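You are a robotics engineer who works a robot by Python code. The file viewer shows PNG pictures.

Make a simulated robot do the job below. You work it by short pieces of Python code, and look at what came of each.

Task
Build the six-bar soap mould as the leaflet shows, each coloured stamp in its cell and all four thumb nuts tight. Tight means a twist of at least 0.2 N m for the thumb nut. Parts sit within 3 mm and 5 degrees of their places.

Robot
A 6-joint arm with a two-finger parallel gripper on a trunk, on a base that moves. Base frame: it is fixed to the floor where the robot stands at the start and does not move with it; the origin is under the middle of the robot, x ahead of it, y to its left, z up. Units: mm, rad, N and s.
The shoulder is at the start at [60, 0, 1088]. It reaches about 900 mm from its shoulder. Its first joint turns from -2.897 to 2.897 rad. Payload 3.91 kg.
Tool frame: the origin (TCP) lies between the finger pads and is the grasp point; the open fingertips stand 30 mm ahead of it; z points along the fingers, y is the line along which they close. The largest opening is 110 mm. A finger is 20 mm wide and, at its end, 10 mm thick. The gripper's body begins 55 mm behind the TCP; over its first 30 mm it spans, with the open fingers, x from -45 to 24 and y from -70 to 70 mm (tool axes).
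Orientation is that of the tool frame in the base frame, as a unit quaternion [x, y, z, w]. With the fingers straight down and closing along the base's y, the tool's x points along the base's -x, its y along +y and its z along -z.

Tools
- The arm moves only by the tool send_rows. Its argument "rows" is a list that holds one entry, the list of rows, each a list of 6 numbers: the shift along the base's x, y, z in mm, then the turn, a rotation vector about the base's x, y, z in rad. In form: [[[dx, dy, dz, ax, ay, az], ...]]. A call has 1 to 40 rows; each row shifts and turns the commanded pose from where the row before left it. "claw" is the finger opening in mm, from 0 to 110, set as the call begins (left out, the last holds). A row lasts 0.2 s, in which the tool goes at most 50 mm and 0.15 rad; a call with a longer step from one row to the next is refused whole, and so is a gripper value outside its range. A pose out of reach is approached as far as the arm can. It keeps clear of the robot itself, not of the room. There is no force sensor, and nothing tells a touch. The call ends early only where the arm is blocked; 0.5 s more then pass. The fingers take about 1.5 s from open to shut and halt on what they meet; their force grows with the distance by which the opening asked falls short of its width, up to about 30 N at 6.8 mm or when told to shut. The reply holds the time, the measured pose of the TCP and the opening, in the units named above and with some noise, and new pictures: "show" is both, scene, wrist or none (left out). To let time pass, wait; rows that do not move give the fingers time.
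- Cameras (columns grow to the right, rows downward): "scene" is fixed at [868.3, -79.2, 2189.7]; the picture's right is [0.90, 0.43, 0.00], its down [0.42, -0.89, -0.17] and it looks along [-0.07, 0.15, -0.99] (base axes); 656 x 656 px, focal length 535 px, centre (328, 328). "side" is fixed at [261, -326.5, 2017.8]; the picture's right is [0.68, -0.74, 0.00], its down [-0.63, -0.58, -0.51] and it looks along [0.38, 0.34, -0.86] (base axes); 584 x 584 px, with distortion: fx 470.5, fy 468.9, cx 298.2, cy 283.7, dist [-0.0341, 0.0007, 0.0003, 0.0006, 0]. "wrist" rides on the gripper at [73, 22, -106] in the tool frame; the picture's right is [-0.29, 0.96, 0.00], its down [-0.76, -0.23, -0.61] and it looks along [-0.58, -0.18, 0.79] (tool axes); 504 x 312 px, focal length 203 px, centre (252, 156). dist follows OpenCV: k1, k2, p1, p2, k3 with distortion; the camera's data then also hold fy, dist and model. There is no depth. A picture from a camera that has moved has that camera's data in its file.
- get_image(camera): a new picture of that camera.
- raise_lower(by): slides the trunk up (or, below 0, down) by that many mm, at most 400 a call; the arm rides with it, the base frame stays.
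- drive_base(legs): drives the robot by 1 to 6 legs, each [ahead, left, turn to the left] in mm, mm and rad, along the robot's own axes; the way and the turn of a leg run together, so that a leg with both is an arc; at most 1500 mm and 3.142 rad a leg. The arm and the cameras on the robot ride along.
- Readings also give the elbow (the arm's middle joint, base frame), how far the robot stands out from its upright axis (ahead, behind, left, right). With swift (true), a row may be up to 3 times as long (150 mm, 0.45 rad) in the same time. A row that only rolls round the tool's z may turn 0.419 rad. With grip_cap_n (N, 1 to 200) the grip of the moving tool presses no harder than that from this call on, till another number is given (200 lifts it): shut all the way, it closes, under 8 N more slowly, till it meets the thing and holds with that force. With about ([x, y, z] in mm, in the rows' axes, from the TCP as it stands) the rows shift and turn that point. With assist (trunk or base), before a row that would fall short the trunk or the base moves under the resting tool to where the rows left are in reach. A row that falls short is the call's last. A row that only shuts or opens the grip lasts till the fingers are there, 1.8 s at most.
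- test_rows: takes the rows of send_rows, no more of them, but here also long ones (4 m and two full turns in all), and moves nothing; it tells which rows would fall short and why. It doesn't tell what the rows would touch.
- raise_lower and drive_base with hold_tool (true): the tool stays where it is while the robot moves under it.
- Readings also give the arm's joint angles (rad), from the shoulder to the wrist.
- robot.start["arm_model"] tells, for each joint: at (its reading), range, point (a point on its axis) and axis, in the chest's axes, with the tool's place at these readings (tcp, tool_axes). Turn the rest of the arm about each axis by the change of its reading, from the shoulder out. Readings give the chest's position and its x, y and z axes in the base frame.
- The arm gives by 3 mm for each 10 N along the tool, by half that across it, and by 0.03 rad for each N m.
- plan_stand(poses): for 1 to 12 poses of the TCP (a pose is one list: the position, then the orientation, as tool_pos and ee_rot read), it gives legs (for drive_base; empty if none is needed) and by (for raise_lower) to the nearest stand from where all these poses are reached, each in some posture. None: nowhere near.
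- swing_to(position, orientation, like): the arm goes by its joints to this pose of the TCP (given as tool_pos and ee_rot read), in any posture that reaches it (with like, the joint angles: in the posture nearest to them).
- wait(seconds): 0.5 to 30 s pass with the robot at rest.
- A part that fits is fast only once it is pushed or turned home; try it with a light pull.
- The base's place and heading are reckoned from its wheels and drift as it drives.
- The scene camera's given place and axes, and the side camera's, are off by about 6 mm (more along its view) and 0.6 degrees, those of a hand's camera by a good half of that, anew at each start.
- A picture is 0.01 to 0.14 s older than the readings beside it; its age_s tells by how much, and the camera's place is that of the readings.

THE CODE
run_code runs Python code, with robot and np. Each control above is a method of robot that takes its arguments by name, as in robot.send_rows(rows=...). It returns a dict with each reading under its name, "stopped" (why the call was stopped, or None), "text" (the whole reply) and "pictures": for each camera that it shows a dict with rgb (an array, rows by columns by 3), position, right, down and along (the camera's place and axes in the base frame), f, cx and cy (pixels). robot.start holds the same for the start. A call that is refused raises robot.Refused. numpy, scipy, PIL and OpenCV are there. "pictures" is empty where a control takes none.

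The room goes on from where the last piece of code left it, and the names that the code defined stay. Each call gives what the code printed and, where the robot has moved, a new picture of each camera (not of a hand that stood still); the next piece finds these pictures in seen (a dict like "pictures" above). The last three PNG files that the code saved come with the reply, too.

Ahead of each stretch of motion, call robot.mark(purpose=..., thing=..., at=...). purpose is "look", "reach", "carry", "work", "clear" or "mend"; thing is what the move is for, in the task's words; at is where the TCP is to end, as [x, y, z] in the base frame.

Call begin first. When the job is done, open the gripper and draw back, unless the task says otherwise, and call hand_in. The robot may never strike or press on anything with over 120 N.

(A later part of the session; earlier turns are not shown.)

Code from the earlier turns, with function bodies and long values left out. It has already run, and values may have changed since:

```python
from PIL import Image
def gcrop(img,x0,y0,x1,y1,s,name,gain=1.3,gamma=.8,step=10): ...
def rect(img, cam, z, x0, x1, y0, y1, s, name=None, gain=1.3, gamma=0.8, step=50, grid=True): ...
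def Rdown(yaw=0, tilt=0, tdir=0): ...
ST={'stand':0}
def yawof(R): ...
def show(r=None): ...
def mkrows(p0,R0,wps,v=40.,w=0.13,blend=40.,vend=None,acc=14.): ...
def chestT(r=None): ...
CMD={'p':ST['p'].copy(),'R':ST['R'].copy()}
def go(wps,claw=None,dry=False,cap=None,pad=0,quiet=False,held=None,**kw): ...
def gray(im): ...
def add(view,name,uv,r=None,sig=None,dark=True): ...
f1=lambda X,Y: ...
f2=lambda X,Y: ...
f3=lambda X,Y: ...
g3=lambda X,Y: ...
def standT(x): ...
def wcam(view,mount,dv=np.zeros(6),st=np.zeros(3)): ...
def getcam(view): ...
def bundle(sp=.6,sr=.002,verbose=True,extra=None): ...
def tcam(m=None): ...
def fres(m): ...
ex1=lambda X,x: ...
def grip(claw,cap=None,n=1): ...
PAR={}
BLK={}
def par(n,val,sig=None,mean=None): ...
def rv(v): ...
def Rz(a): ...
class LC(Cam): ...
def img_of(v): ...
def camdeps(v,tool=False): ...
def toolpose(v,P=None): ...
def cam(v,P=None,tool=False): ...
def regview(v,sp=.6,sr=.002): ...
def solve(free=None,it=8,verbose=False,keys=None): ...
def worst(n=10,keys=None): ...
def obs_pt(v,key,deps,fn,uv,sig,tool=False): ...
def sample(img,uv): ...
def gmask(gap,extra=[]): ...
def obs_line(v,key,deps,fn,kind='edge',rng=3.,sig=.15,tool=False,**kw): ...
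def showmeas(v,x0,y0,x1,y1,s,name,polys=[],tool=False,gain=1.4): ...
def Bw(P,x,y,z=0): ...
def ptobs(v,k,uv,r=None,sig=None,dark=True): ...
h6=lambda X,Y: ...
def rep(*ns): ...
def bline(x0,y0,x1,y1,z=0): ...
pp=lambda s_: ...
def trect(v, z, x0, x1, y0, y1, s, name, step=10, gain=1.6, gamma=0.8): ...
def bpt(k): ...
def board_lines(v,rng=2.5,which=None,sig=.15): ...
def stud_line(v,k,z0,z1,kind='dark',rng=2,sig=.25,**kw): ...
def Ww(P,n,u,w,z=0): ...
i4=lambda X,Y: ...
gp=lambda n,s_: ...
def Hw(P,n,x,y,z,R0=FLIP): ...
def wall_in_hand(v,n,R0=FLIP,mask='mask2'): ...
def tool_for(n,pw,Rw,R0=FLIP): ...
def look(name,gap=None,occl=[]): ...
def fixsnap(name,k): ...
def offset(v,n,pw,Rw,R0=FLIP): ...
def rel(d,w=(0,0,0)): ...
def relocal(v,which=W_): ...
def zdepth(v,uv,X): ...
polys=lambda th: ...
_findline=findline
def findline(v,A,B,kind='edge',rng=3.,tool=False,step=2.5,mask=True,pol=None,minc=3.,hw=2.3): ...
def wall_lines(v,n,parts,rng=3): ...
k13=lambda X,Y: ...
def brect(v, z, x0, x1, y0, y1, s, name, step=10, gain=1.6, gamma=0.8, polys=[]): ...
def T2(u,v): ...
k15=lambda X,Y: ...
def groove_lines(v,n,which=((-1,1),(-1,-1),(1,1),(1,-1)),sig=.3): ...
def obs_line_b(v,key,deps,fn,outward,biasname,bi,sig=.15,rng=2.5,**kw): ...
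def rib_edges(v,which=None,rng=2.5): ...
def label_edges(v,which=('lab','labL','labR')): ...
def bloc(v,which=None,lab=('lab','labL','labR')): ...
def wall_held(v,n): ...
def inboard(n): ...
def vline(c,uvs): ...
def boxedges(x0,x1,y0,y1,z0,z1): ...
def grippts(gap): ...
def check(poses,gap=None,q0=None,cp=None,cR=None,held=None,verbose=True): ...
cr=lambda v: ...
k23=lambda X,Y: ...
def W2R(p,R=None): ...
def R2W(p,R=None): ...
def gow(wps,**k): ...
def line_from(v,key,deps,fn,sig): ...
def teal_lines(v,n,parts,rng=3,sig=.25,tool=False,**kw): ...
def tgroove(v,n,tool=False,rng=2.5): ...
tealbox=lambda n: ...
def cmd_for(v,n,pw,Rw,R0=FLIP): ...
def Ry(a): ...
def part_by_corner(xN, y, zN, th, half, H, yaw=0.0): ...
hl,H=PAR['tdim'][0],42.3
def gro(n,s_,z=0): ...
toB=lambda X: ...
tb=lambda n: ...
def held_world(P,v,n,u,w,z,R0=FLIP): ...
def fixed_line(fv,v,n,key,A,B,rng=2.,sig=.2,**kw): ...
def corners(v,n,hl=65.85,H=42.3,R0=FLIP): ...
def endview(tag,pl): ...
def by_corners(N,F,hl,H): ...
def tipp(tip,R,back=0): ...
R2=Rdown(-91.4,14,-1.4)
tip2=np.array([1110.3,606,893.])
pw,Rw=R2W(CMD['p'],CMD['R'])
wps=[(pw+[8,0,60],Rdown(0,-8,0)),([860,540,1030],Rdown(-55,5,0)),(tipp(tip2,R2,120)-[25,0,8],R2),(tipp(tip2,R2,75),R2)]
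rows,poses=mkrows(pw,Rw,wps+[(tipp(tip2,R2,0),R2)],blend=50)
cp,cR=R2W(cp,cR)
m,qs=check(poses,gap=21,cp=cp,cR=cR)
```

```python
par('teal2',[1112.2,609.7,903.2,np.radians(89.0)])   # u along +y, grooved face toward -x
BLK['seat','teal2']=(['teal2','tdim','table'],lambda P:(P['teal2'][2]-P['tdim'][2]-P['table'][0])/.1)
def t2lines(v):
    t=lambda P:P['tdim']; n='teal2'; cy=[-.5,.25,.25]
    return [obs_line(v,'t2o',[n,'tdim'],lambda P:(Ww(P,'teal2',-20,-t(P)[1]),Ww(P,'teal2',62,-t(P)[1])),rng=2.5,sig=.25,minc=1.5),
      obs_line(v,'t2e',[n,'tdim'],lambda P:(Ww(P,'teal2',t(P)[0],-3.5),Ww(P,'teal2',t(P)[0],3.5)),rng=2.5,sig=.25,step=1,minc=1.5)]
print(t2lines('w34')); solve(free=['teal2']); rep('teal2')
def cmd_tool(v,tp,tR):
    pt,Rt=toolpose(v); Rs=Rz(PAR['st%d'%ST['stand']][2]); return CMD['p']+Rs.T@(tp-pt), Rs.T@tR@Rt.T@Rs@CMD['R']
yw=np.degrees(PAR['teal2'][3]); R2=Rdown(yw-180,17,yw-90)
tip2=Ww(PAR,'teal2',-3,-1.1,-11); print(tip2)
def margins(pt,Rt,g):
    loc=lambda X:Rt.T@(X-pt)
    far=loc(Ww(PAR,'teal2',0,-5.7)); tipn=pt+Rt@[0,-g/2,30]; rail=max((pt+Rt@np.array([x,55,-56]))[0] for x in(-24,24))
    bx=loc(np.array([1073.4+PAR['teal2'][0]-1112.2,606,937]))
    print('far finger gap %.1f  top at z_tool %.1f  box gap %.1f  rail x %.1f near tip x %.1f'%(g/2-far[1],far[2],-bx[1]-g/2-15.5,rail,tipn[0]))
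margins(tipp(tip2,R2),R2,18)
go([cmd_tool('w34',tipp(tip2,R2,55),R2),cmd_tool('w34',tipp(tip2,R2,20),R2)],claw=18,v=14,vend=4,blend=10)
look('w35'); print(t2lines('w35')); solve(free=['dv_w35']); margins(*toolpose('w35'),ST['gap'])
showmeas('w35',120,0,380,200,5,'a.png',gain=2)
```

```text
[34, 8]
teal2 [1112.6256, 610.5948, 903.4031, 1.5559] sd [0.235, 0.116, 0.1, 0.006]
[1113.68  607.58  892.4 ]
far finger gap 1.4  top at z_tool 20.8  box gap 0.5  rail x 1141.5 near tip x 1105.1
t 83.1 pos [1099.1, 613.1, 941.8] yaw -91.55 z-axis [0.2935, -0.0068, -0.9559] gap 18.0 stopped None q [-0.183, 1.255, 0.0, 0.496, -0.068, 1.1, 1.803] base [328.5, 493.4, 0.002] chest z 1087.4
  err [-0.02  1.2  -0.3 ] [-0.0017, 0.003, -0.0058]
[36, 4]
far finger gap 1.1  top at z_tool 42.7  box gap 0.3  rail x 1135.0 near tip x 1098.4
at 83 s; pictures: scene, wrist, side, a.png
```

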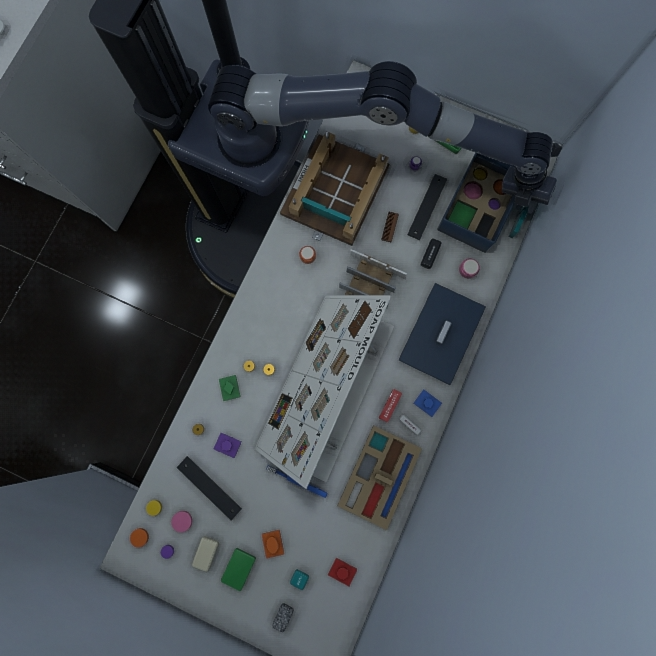

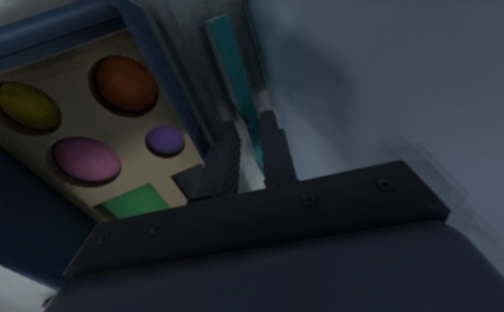

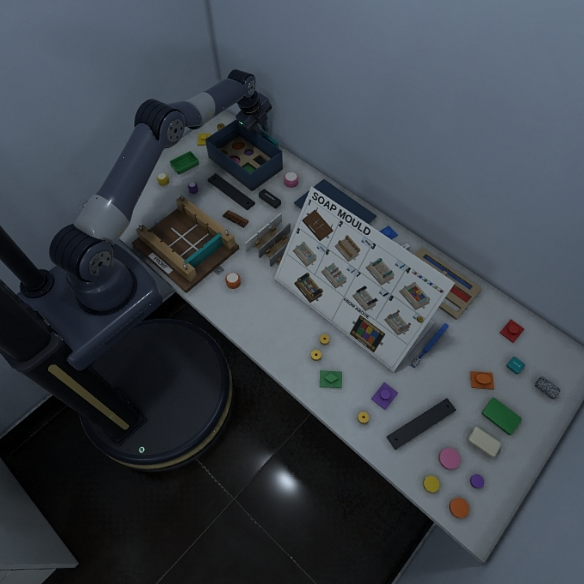

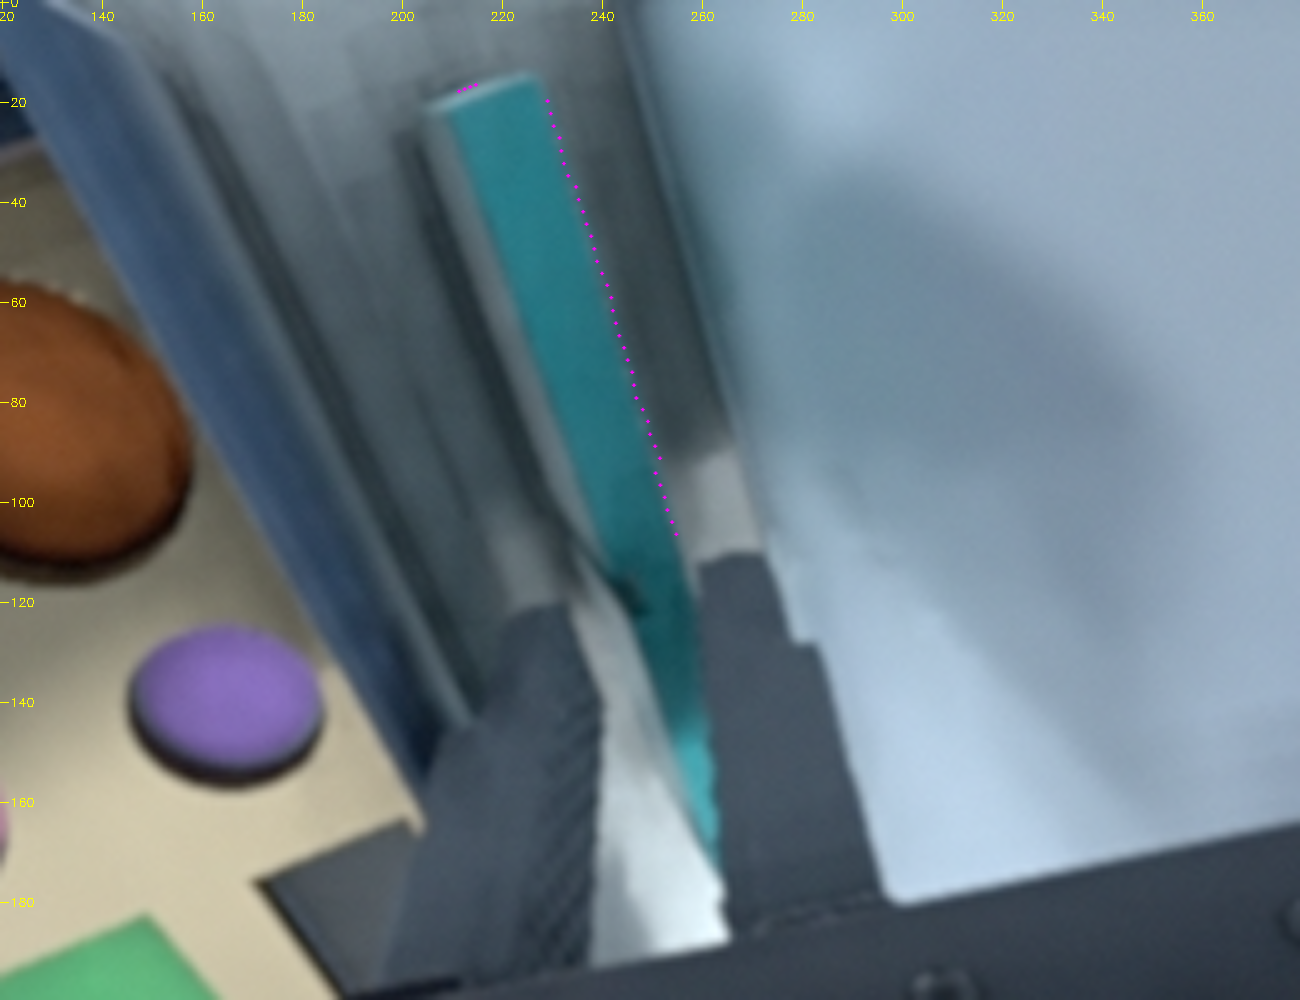

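```python
go([cmd_tool('w35',tipp(tip2+[.2,0,0],R2,0),R2)],v=6,vend=3)
look('w36'); print(t2lines('w36')); solve(free=['dv_w36']); margins(*toolpose('w36'),ST['gap']); rep('dv_w36')
showmeas('w36',120,0,380,200,5,'a.png',gain=2)
```

```text
t 84.4 pos [1105.8, 614.0, 919.8] yaw -90.89 z-axis [0.2949, -0.0037, -0.9555] gap 18.1 stopped None q [-0.182, 1.309, 0.0, 0.452, -0.065, 1.086, 1.792] base [328.5, 493.4, 0.002] chest z 1087.3
  err [-0.18  0.96 -1.47] [-0.0034, 0.002, 0.0005]
[36, 14]
far finger gap 1.4  top at z_tool 19.1  box gap 0.3  rail x 1141.5 near tip x 1105.6
dv_w36 [-0.0147, -0.103, 0.0003, -0.0002, 0.0, 0.0014] sd [0.162, 0.07, 0.59, 0.002, 0.002, 0.002]
at 84 s; pictures: scene, wrist, side, a.png
```

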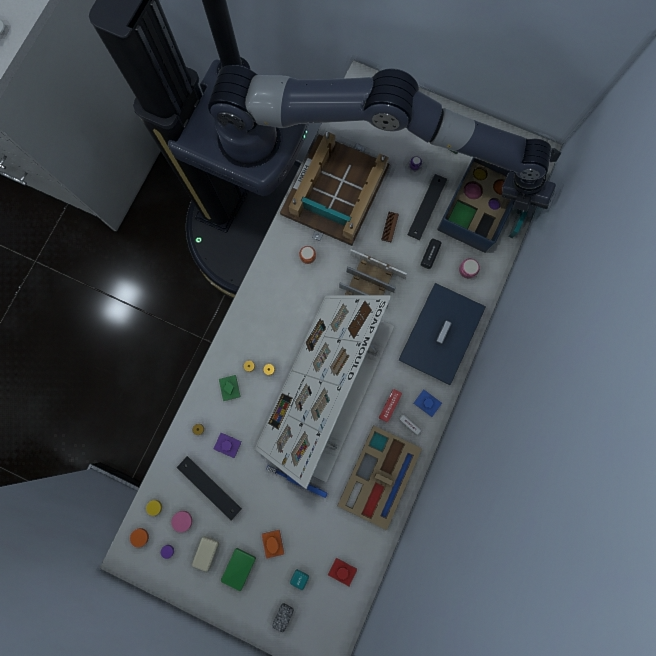

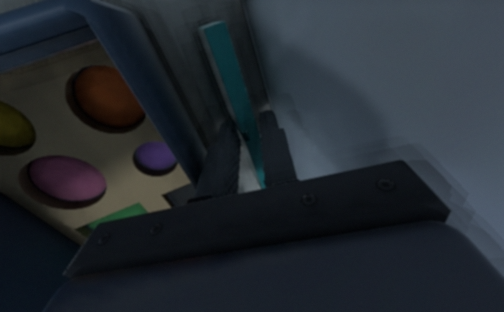

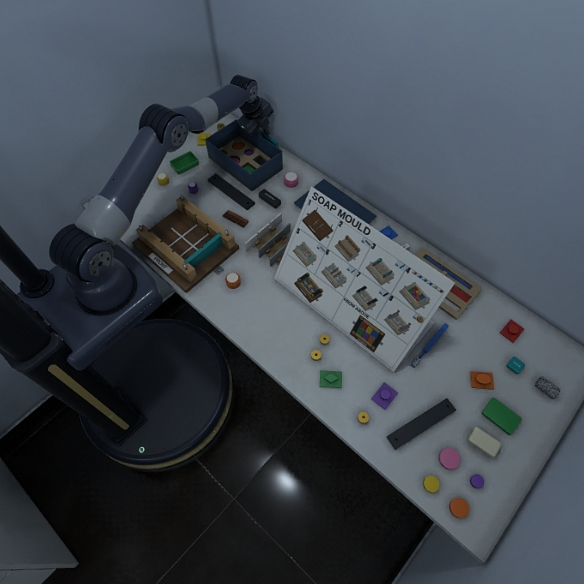

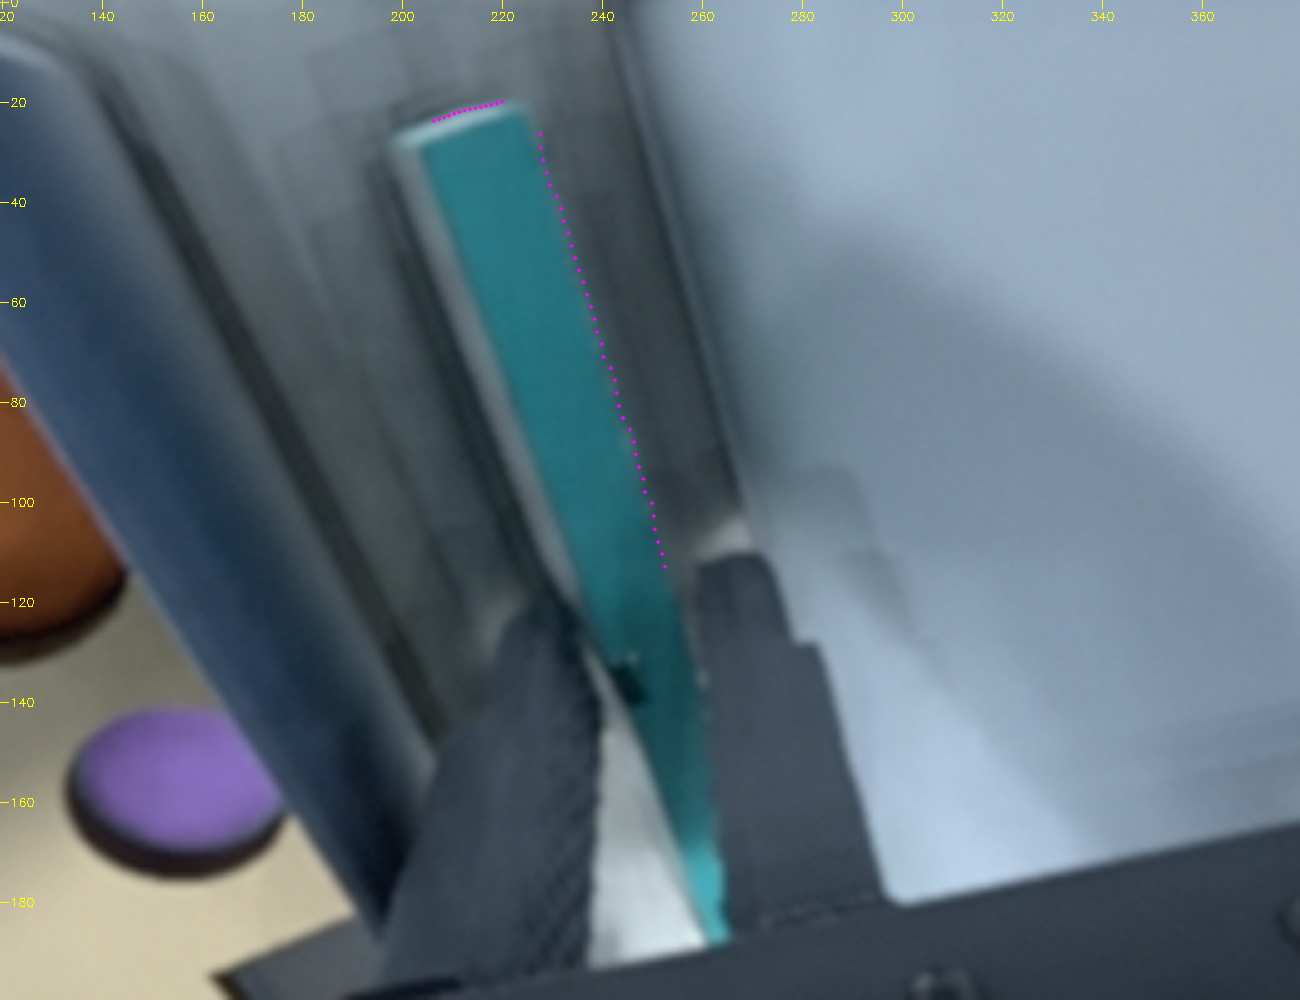

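```python
grip(0); look('w37')
if 10<ST['gap']<15:
    robot.mark(purpose='carry',thing='end wall',at=W2R(Bw(PAR,0,80,62)).tolist())
    go([rel(-CMD['R'][:,2]*12),rel(-CMD['R'][:,2]*105)],v=22,blend=3)
    look('w38')
    Image.fromarray(np.hstack([trect(v,19,-20,85,-30,30,8,None,gain=2.2) for v in('w37','w38')])).save('a.png')
```

```text
t 85.0 pos [1106.6, 613.0, 919.2] yaw -90.91 z-axis [0.2936, -0.0051, -0.9559] gap 11.5 stopped None q [-0.182, 1.311, 0.0, 0.449, -0.065, 1.087, 1.794] base [328.5, 493.4, 0.002] chest z 1087.3
t 86.8 pos [1075.5, 616.9, 1021.8] yaw -90.91 z-axis [0.2936, -0.0051, -0.9559] gap 11.5 stopped None q [-0.192, 1.08, 0.0, 0.602, -0.066, 1.166, 1.799] base [328.5, 493.4, 0.002] chest z 1087.4
  err [0.69 3.8  0.26] [-0.0048, 0.0034, 0.0003]
at 87 s; pictures: scene, wrist, side, a.png
```

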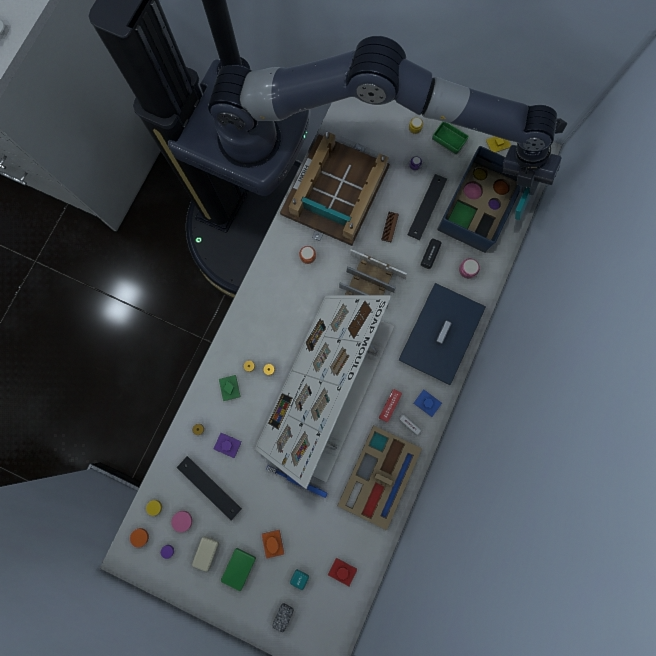

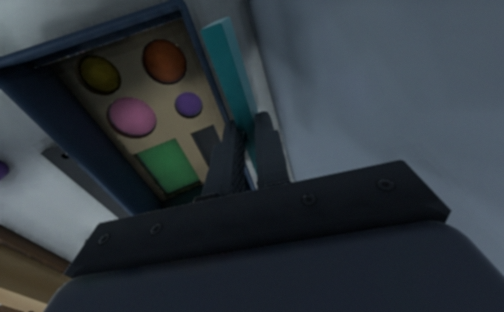

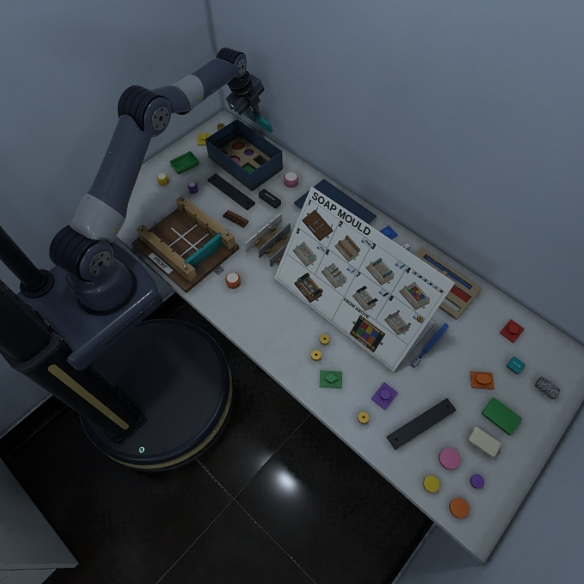

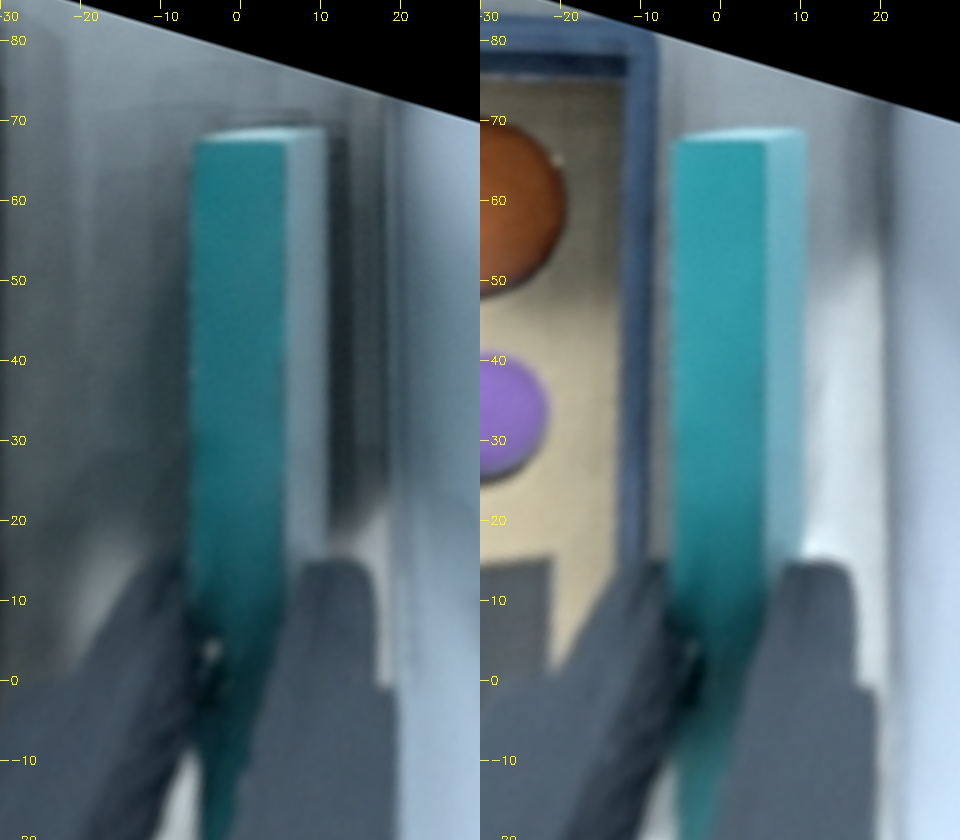

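```python
par('h4',[1.5,0,19.2,0,0,0],[2,.3,1,.004,.004,.004])
def teal_held(v,n,rng=3):
    t=lambda P:P['tdim']; F=lambda P,u,w,z=0:Hw(P,n,u,w,z); o=[]
    o.append(obs_line(v,n+'o',[n,'tdim'],lambda P:(F(P,-62,-t(P)[1]),F(P,-20,-t(P)[1])),rng=rng,sig=.3,tool=True,mask=False,pol=None,minc=1.5))
    o.append(obs_line(v,n+'b',[n,'tdim'],lambda P:(F(P,-58,t(P)[1],-t(P)[2]),F(P,-5,t(P)[1],-t(P)[2])),rng=rng,sig=.3,tool=True,mask=False,minc=1.5))
    return o
teal_held('w38','h4')
obs_pt('w38','h4c',['h4','tdim'],lambda P:Hw(P,'h4',-P['tdim'][0],P['tdim'][1],0),cam('w38',tool=True).proj([85-140/8,-30+(766-480)/8,19]),.4,tool=True)
solve(free=['h4']); rep('h4')
tp,tR=tool_for('h4',Bw(PAR,0,80,42.3*2+5),Rz(PAR['board'][3]))
gow([([900,590,1040],Rdown(-50,6,0)),(tp+[25,2,36],Rdown(0)),(tp+[0,0,18],Rdown(yawof(tR))),(tp,Rdown(yawof(tR)))],blend=40)
look('w39',occl=[tealbox('h4')]); print(bloc('w39',['cx3','cx4','cy1','cy2','cx1','cx2'],lab=None)); print(teal_held('w39','h4')); solve(free=['h4']); rep('h4'); corners('w39','h4')
showmeas('w39',0,0,400,220,3.8,'a.png',gain=1.8)
Image.fromarray(np.hstack([brect('w39',42.3,-95,80,45,120,6,None,gain=2),trect('w39',19.2,-30,85,-30,30,1050/115,None,gain=2)[:1050]])).save('b.png')
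```

```text
h4 [1.7294, 0.2839, 17.0997, -0.0128, 0.0018, -0.0001] sd [0.166, 0.186, 0.749, 0.003, 0.004, 0.003]
t 91.3 pos [651.3, 558.5, 984.3] yaw 0.00 z-axis [0.008, -0.004, -1.0] gap 11.5 stopped None q [-0.246, 0.23, 0.0, 2.124, -0.005, 0.78, 0.253] base [328.5, 493.4, 0.002] chest z 1088.4
  err [-0.56  1.51 -1.49] [-0.004, -0.008, -0.0026]
(182, 0)
[31, 29]
h4 [1.7511, 0.3965, 16.5645, -0.0172, 0.0022, 0.0002] sd [0.165, 0.176, 0.703, 0.003, 0.004, 0.003]
bottom corners [-67.28  82.86  46.71] [64.42 82.24 47.3 ] top mid [-1.62 82.01 89.3 ]
at 91 s; pictures: scene, wrist, side, a.png, b.png
```

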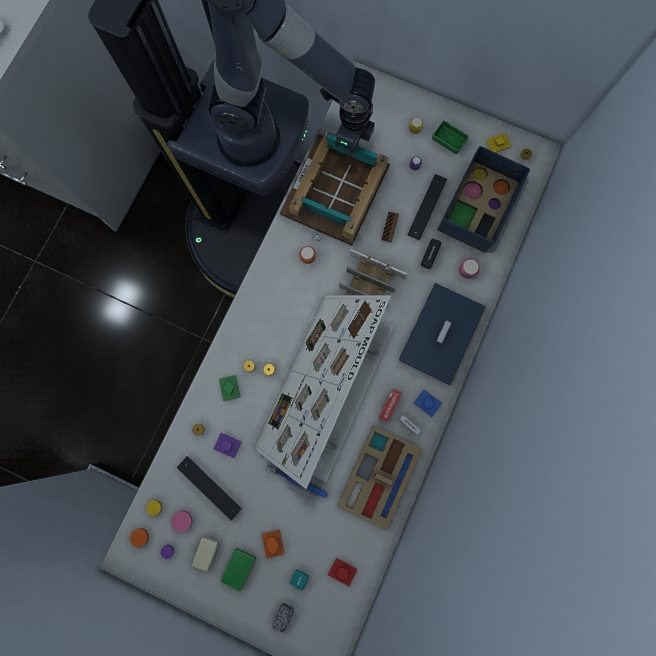

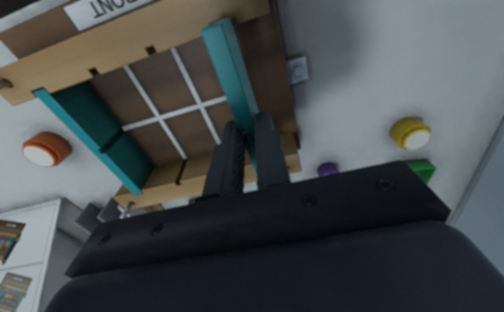

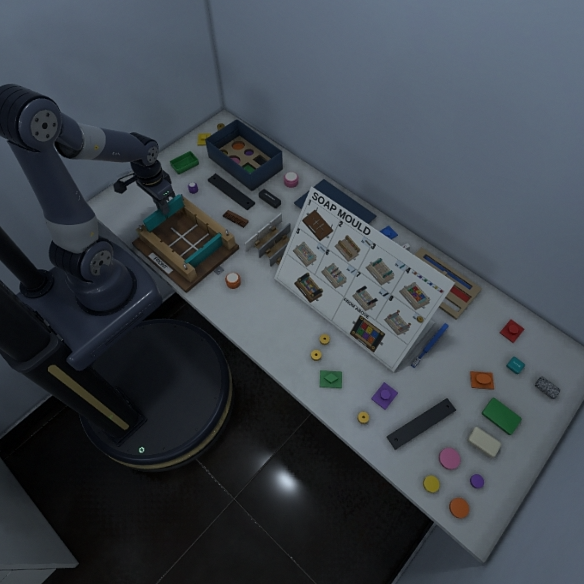

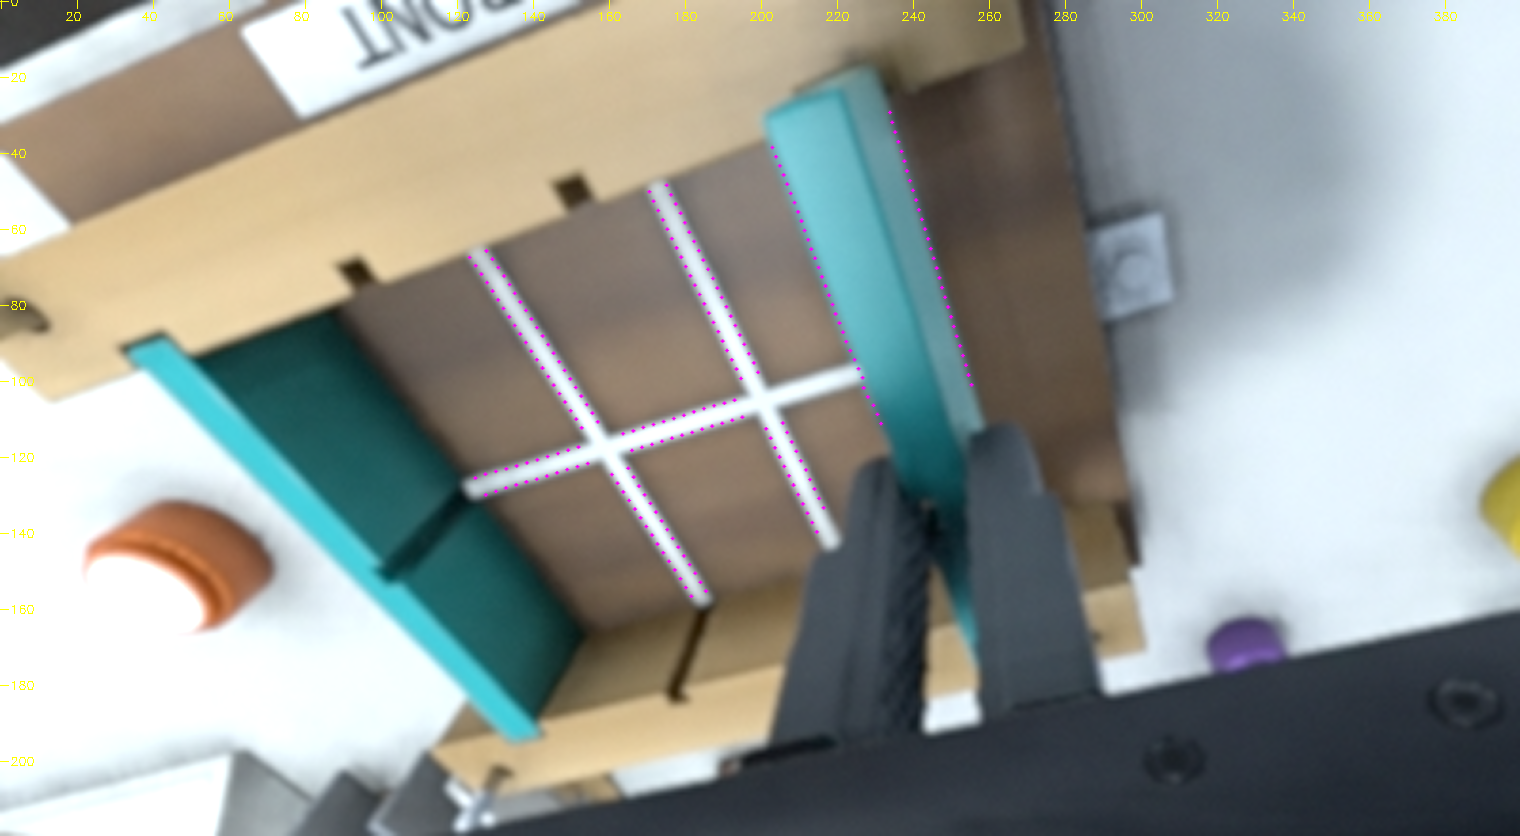

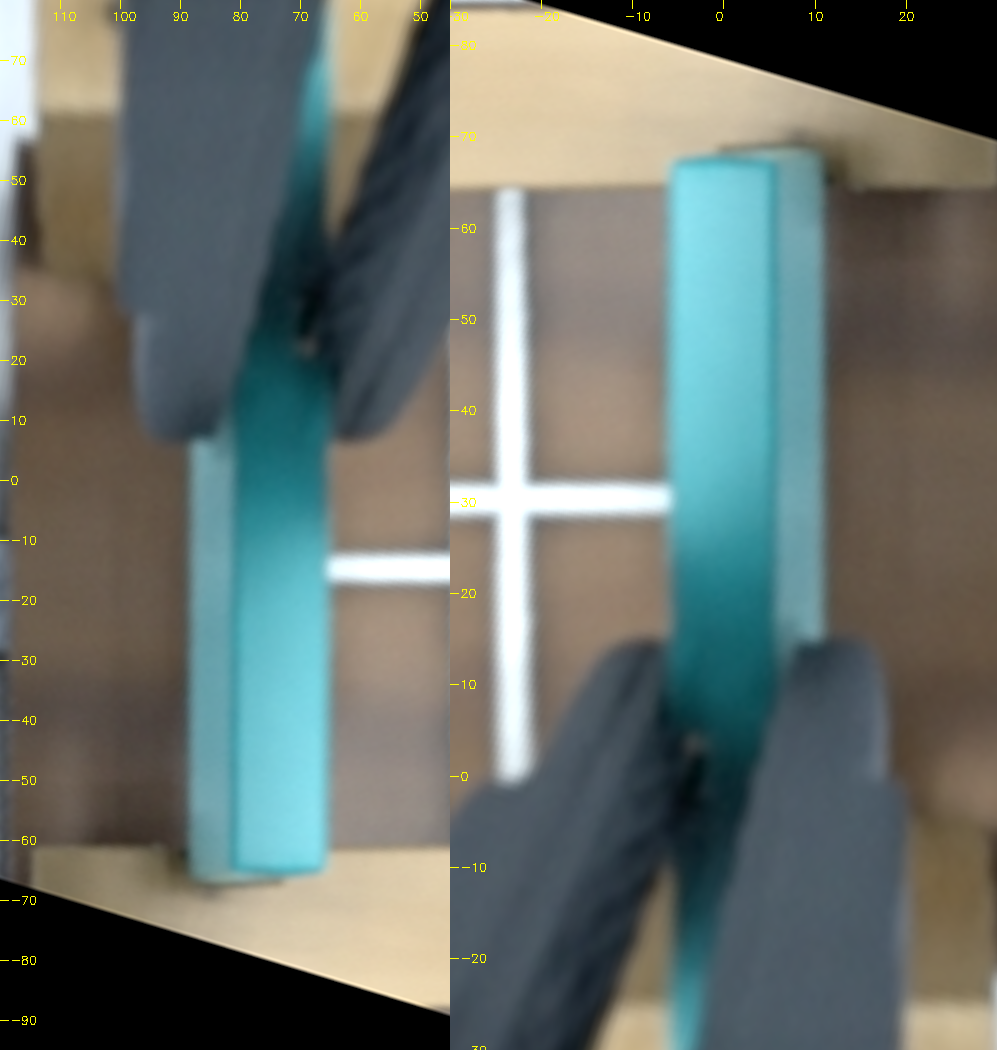

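```python
print(bloc('w33',lab=None))
Image.fromarray(np.vstack([brect('w39',42.3,45,95,-120,120,6.5,None,gain=2,step=5),brect('w39',42.3,-95,-45,-120,120,6.5,None,gain=2,step=5),brect('w31',42.3,45,95,-120,120,6.5,None,gain=2,step=5),brect('w31',42.3,-95,-45,-120,120,6.5,None,gain=2,step=5)])).save('a.png')
def wallfit(v,n,name):
    par(name,PAR[n].copy(),[2,2,.2,.01])
    o=[]
    for g in(-25.5,25.5):
        for s_ in(1,-1):
            o.append(obs_line(v,name+'g%d%d'%(g,s_),[name],(lambda g,s_,name:lambda P:(Ww(P,name,g+s_*3.3,11.7),Ww(P,name,g+s_*3.3,14.8)))(g,s_,name),rng=2.5,sig=.3,step=.7,minc=3))
    o.append(wall_lines(v,name,['wi1','wi2','wi3'],rng=2.5)); solve(free=[name]); print(v,name,o,inboard(name))
wallfit('w39','wallF','wF39'); wallfit('w31','wallB','wB31'); wallfit('w27','wallB','wB27'); wallfit('w33','wallB','wB33')
```

```text
(306, 0)
w39 wF39 [7, 7, 7, 7, {'wi1': 15, 'wi2': 16, 'wi3': 14}] (array([-77.42,   0.15,  42.26]), np.float64(-1.5617219549006602))
w31 wB31 [0, 0, 0, 0, {'wi1': 0, 'wi2': 0, 'wi3': 14}] (array([77.52,  0.52, 42.32]), np.float64(1.5696831665848658))
w27 wB27 [3, 3, 3, 3, {'wi1': 8, 'wi2': 16, 'wi3': 16}] (array([77.23,  0.49, 42.26]), np.float64(1.5664701729232446))
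w33 wB33 [0, 0, 0, 0, {'wi1': 0, 'wi2': 0, 'wi3': 24}] (array([77.95,  0.52, 42.33]), np.float64(1.571865499636469))
at 91 s; pictures: a.png
```

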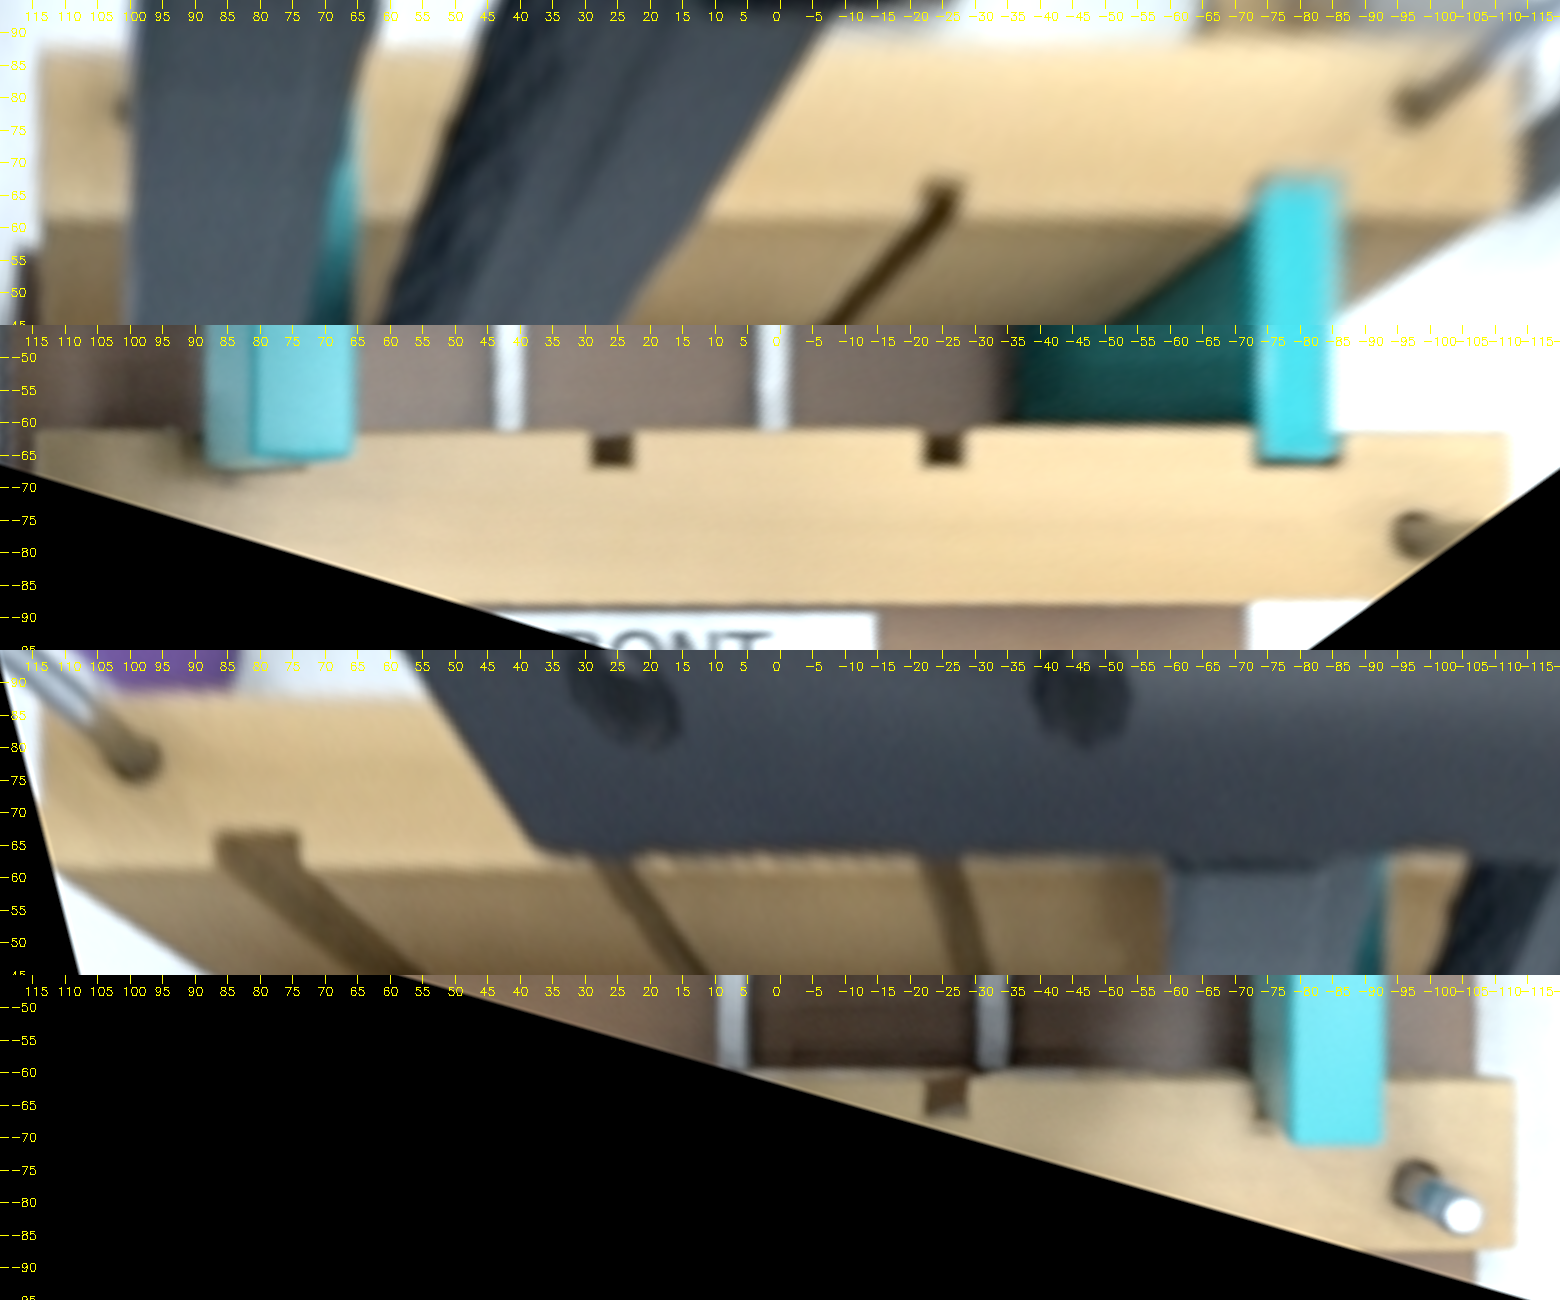

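```python
go([cmd_for('w39','h4',*by_corners([-65.9,80.2,44.5],[65.8,80.7,44.8],hl,H))],v=2,vend=2)
look('w40',occl=[tealbox('h4')]); print(bloc('w40',['cx3','cx4','cy1','cy2','cx1','cx2'],lab=None)); corners('w40','h4')
brect('w40',42.3,-85,-35,55,105,14,'a.png',gain=2,step=5);
```

```text
t 92.1 pos [652.9, 557.2, 981.5] yaw 0.46 z-axis [0.0021, -0.014, -0.9999] gap 11.5 stopped None q [-0.248, 0.244, 0.0, 2.117, -0.021, 0.782, 0.258] base [328.5, 493.4, 0.002] chest z 1088.4
  err [-0.47  1.54 -1.94] [-0.0013, -0.0042, -0.003]
(184, 0)
bottom corners [-65.77  80.75  45.63] [65.93 81.26 45.55] top mid [ 0.11 80.92 87.89]
at 92 s; pictures: scene, wrist, side, a.png
```

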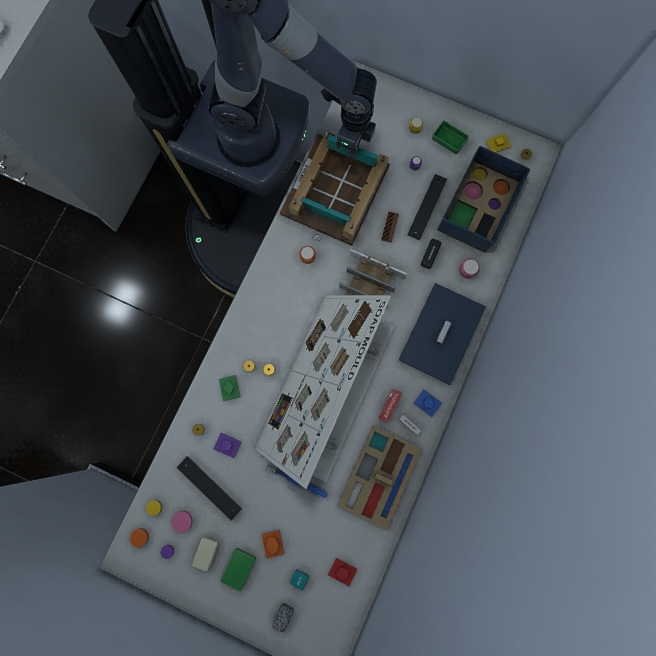

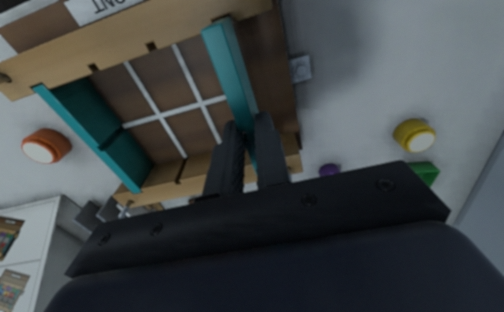

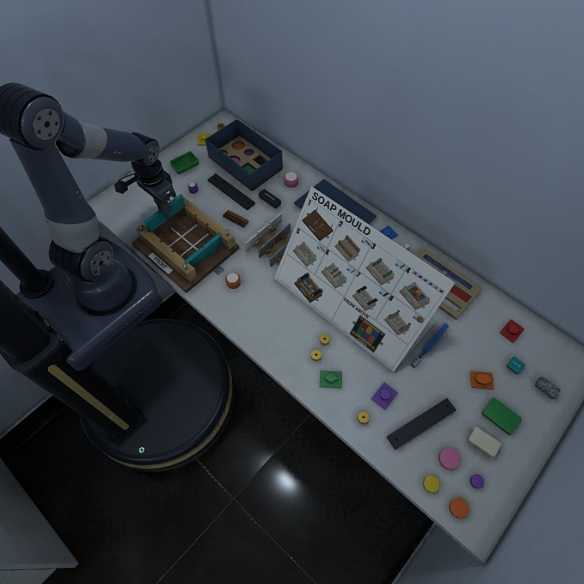

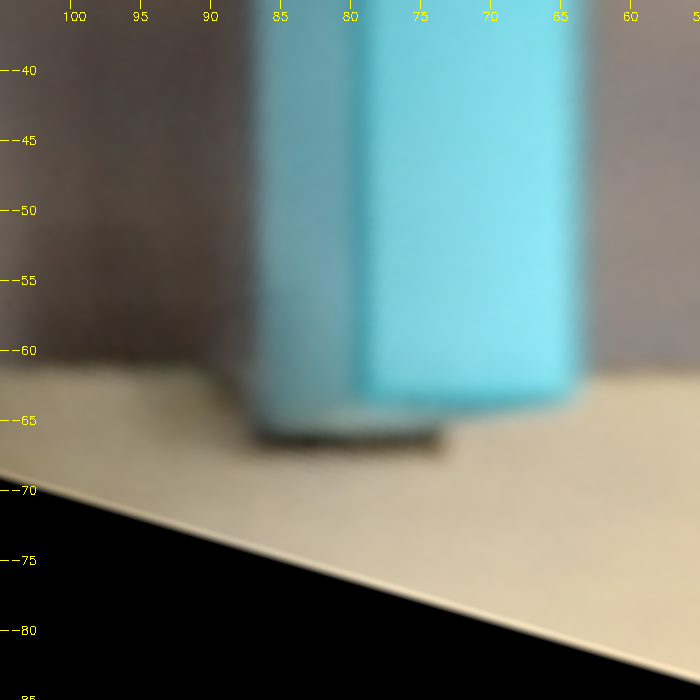

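```python
go([rel([-.2,-.5,-1.5]),rel([-.2,-.5,-8])],v=2,vend=2,blend=.3)
look('w41',occl=[tealbox('h4')]); print(bloc('w41',['cx3','cx4','cy1','cy2','cx1','cx2'],lab=None)); corners('w41','h4')
def heldchange(v0,v1,n):
    c=cam(None,tool=True); o=[]
    for v in(v0,v1):
        uv=_findline(v,Hw(PAR,n,-62,-5.7,0),Hw(PAR,n,-45,-5.7,0),'edge',4,True,2.5,False,None,1.5); o.append(uv[:,0].mean()-(uv[:,1].mean()-45)*.37)
    return o[1]-o[0]
print('edge shift px',heldchange('w40','w41','h4'))
Image.fromarray(np.hstack([trect(v,19,-20,85,-30,30,7,None,gain=2) for v in('w40','w41')])).save('a.png')
```

```text
t 93.6 pos [653.3, 555.2, 974.9] yaw 0.23 z-axis [0.002, -0.012, -0.9999] gap 11.5 stopped None q [-0.239, 0.265, 0.0, 2.124, -0.017, 0.752, 0.248] base [328.5, 493.4, 0.002] chest z 1088.4
  err [ 0.13  0.04 -0.54] [0.0007, -0.0042, -0.007]
(186, 0)
bottom corners [-64.75  79.4   37.71] [66.95 79.6  37.33] top mid [ 1.23 79.39 79.82]
edge shift px 0.05712399193586748
at 94 s; pictures: scene, wrist, side, a.png
```

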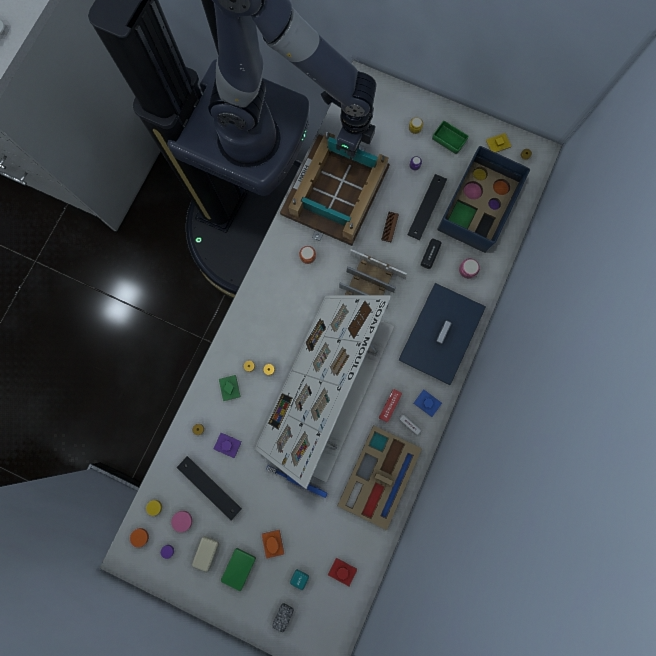

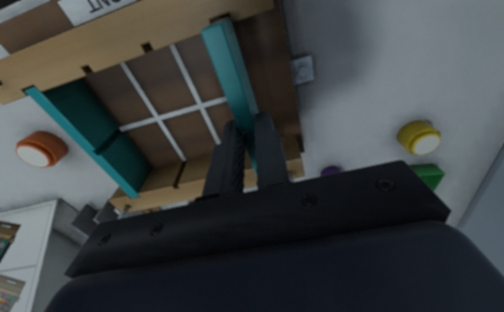

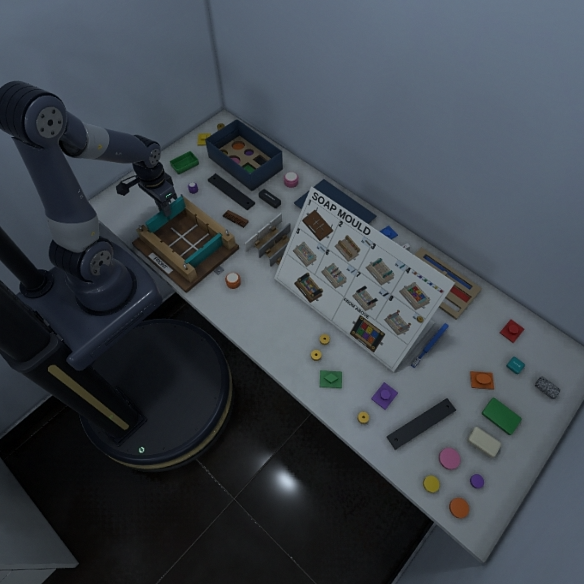

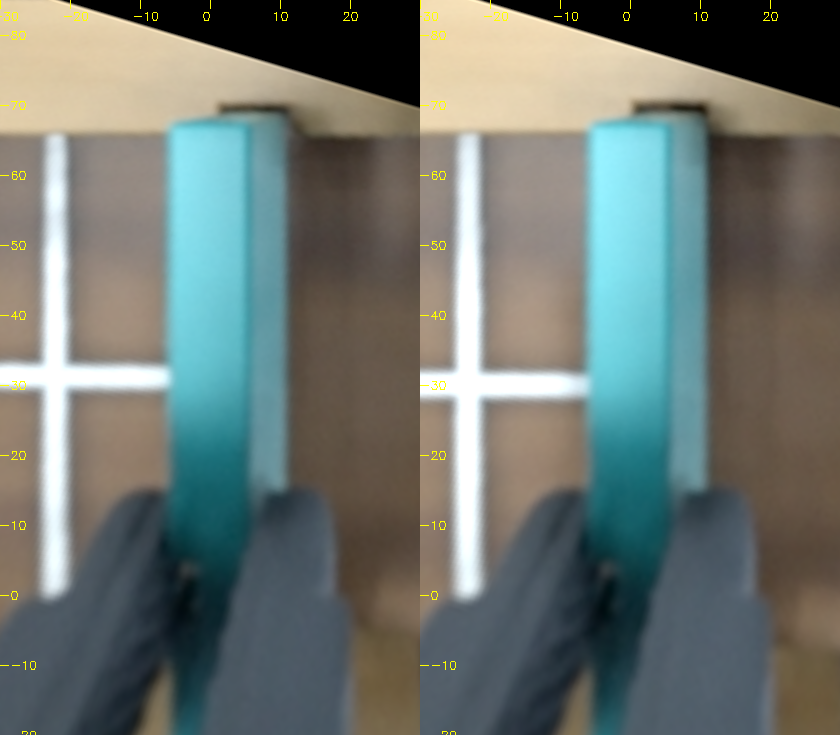

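```python
go([rel([-.7,.5,-6]),rel([-.7,.5,-36.5])],v=9,vend=3,blend=2)
look('w42',occl=[tealbox('h4')]); print(bloc('w42',['cx3','cx4','cy1','cy2','cx1','cx2'],lab=None)); corners('w42','h4'); print('edge shift px',heldchange('w40','w42','h4'))
brect('w42',42.3,-85,-35,55,105,14,'a.png',gain=2,step=5);
```

```text
t 94.7 pos [652.5, 555.7, 938.4] yaw 0.34 z-axis [0.0, -0.016, -0.9999] gap 11.5 stopped None q [-0.244, 0.377, 0.0, 2.155, -0.026, 0.613, 0.26] base [328.5, 493.3, 0.002] chest z 1088.5
  err [ 0.03  0.04 -0.54] [-0.0034, -0.0022, -0.005]
(204, 0)
bottom corners [-66.02  79.47   1.63] [65.68 80.    1.36] top mid [-0.08 79.77 43.8 ]
edge shift px 0.1560972842407864
at 95 s; pictures: scene, wrist, side, a.png
```

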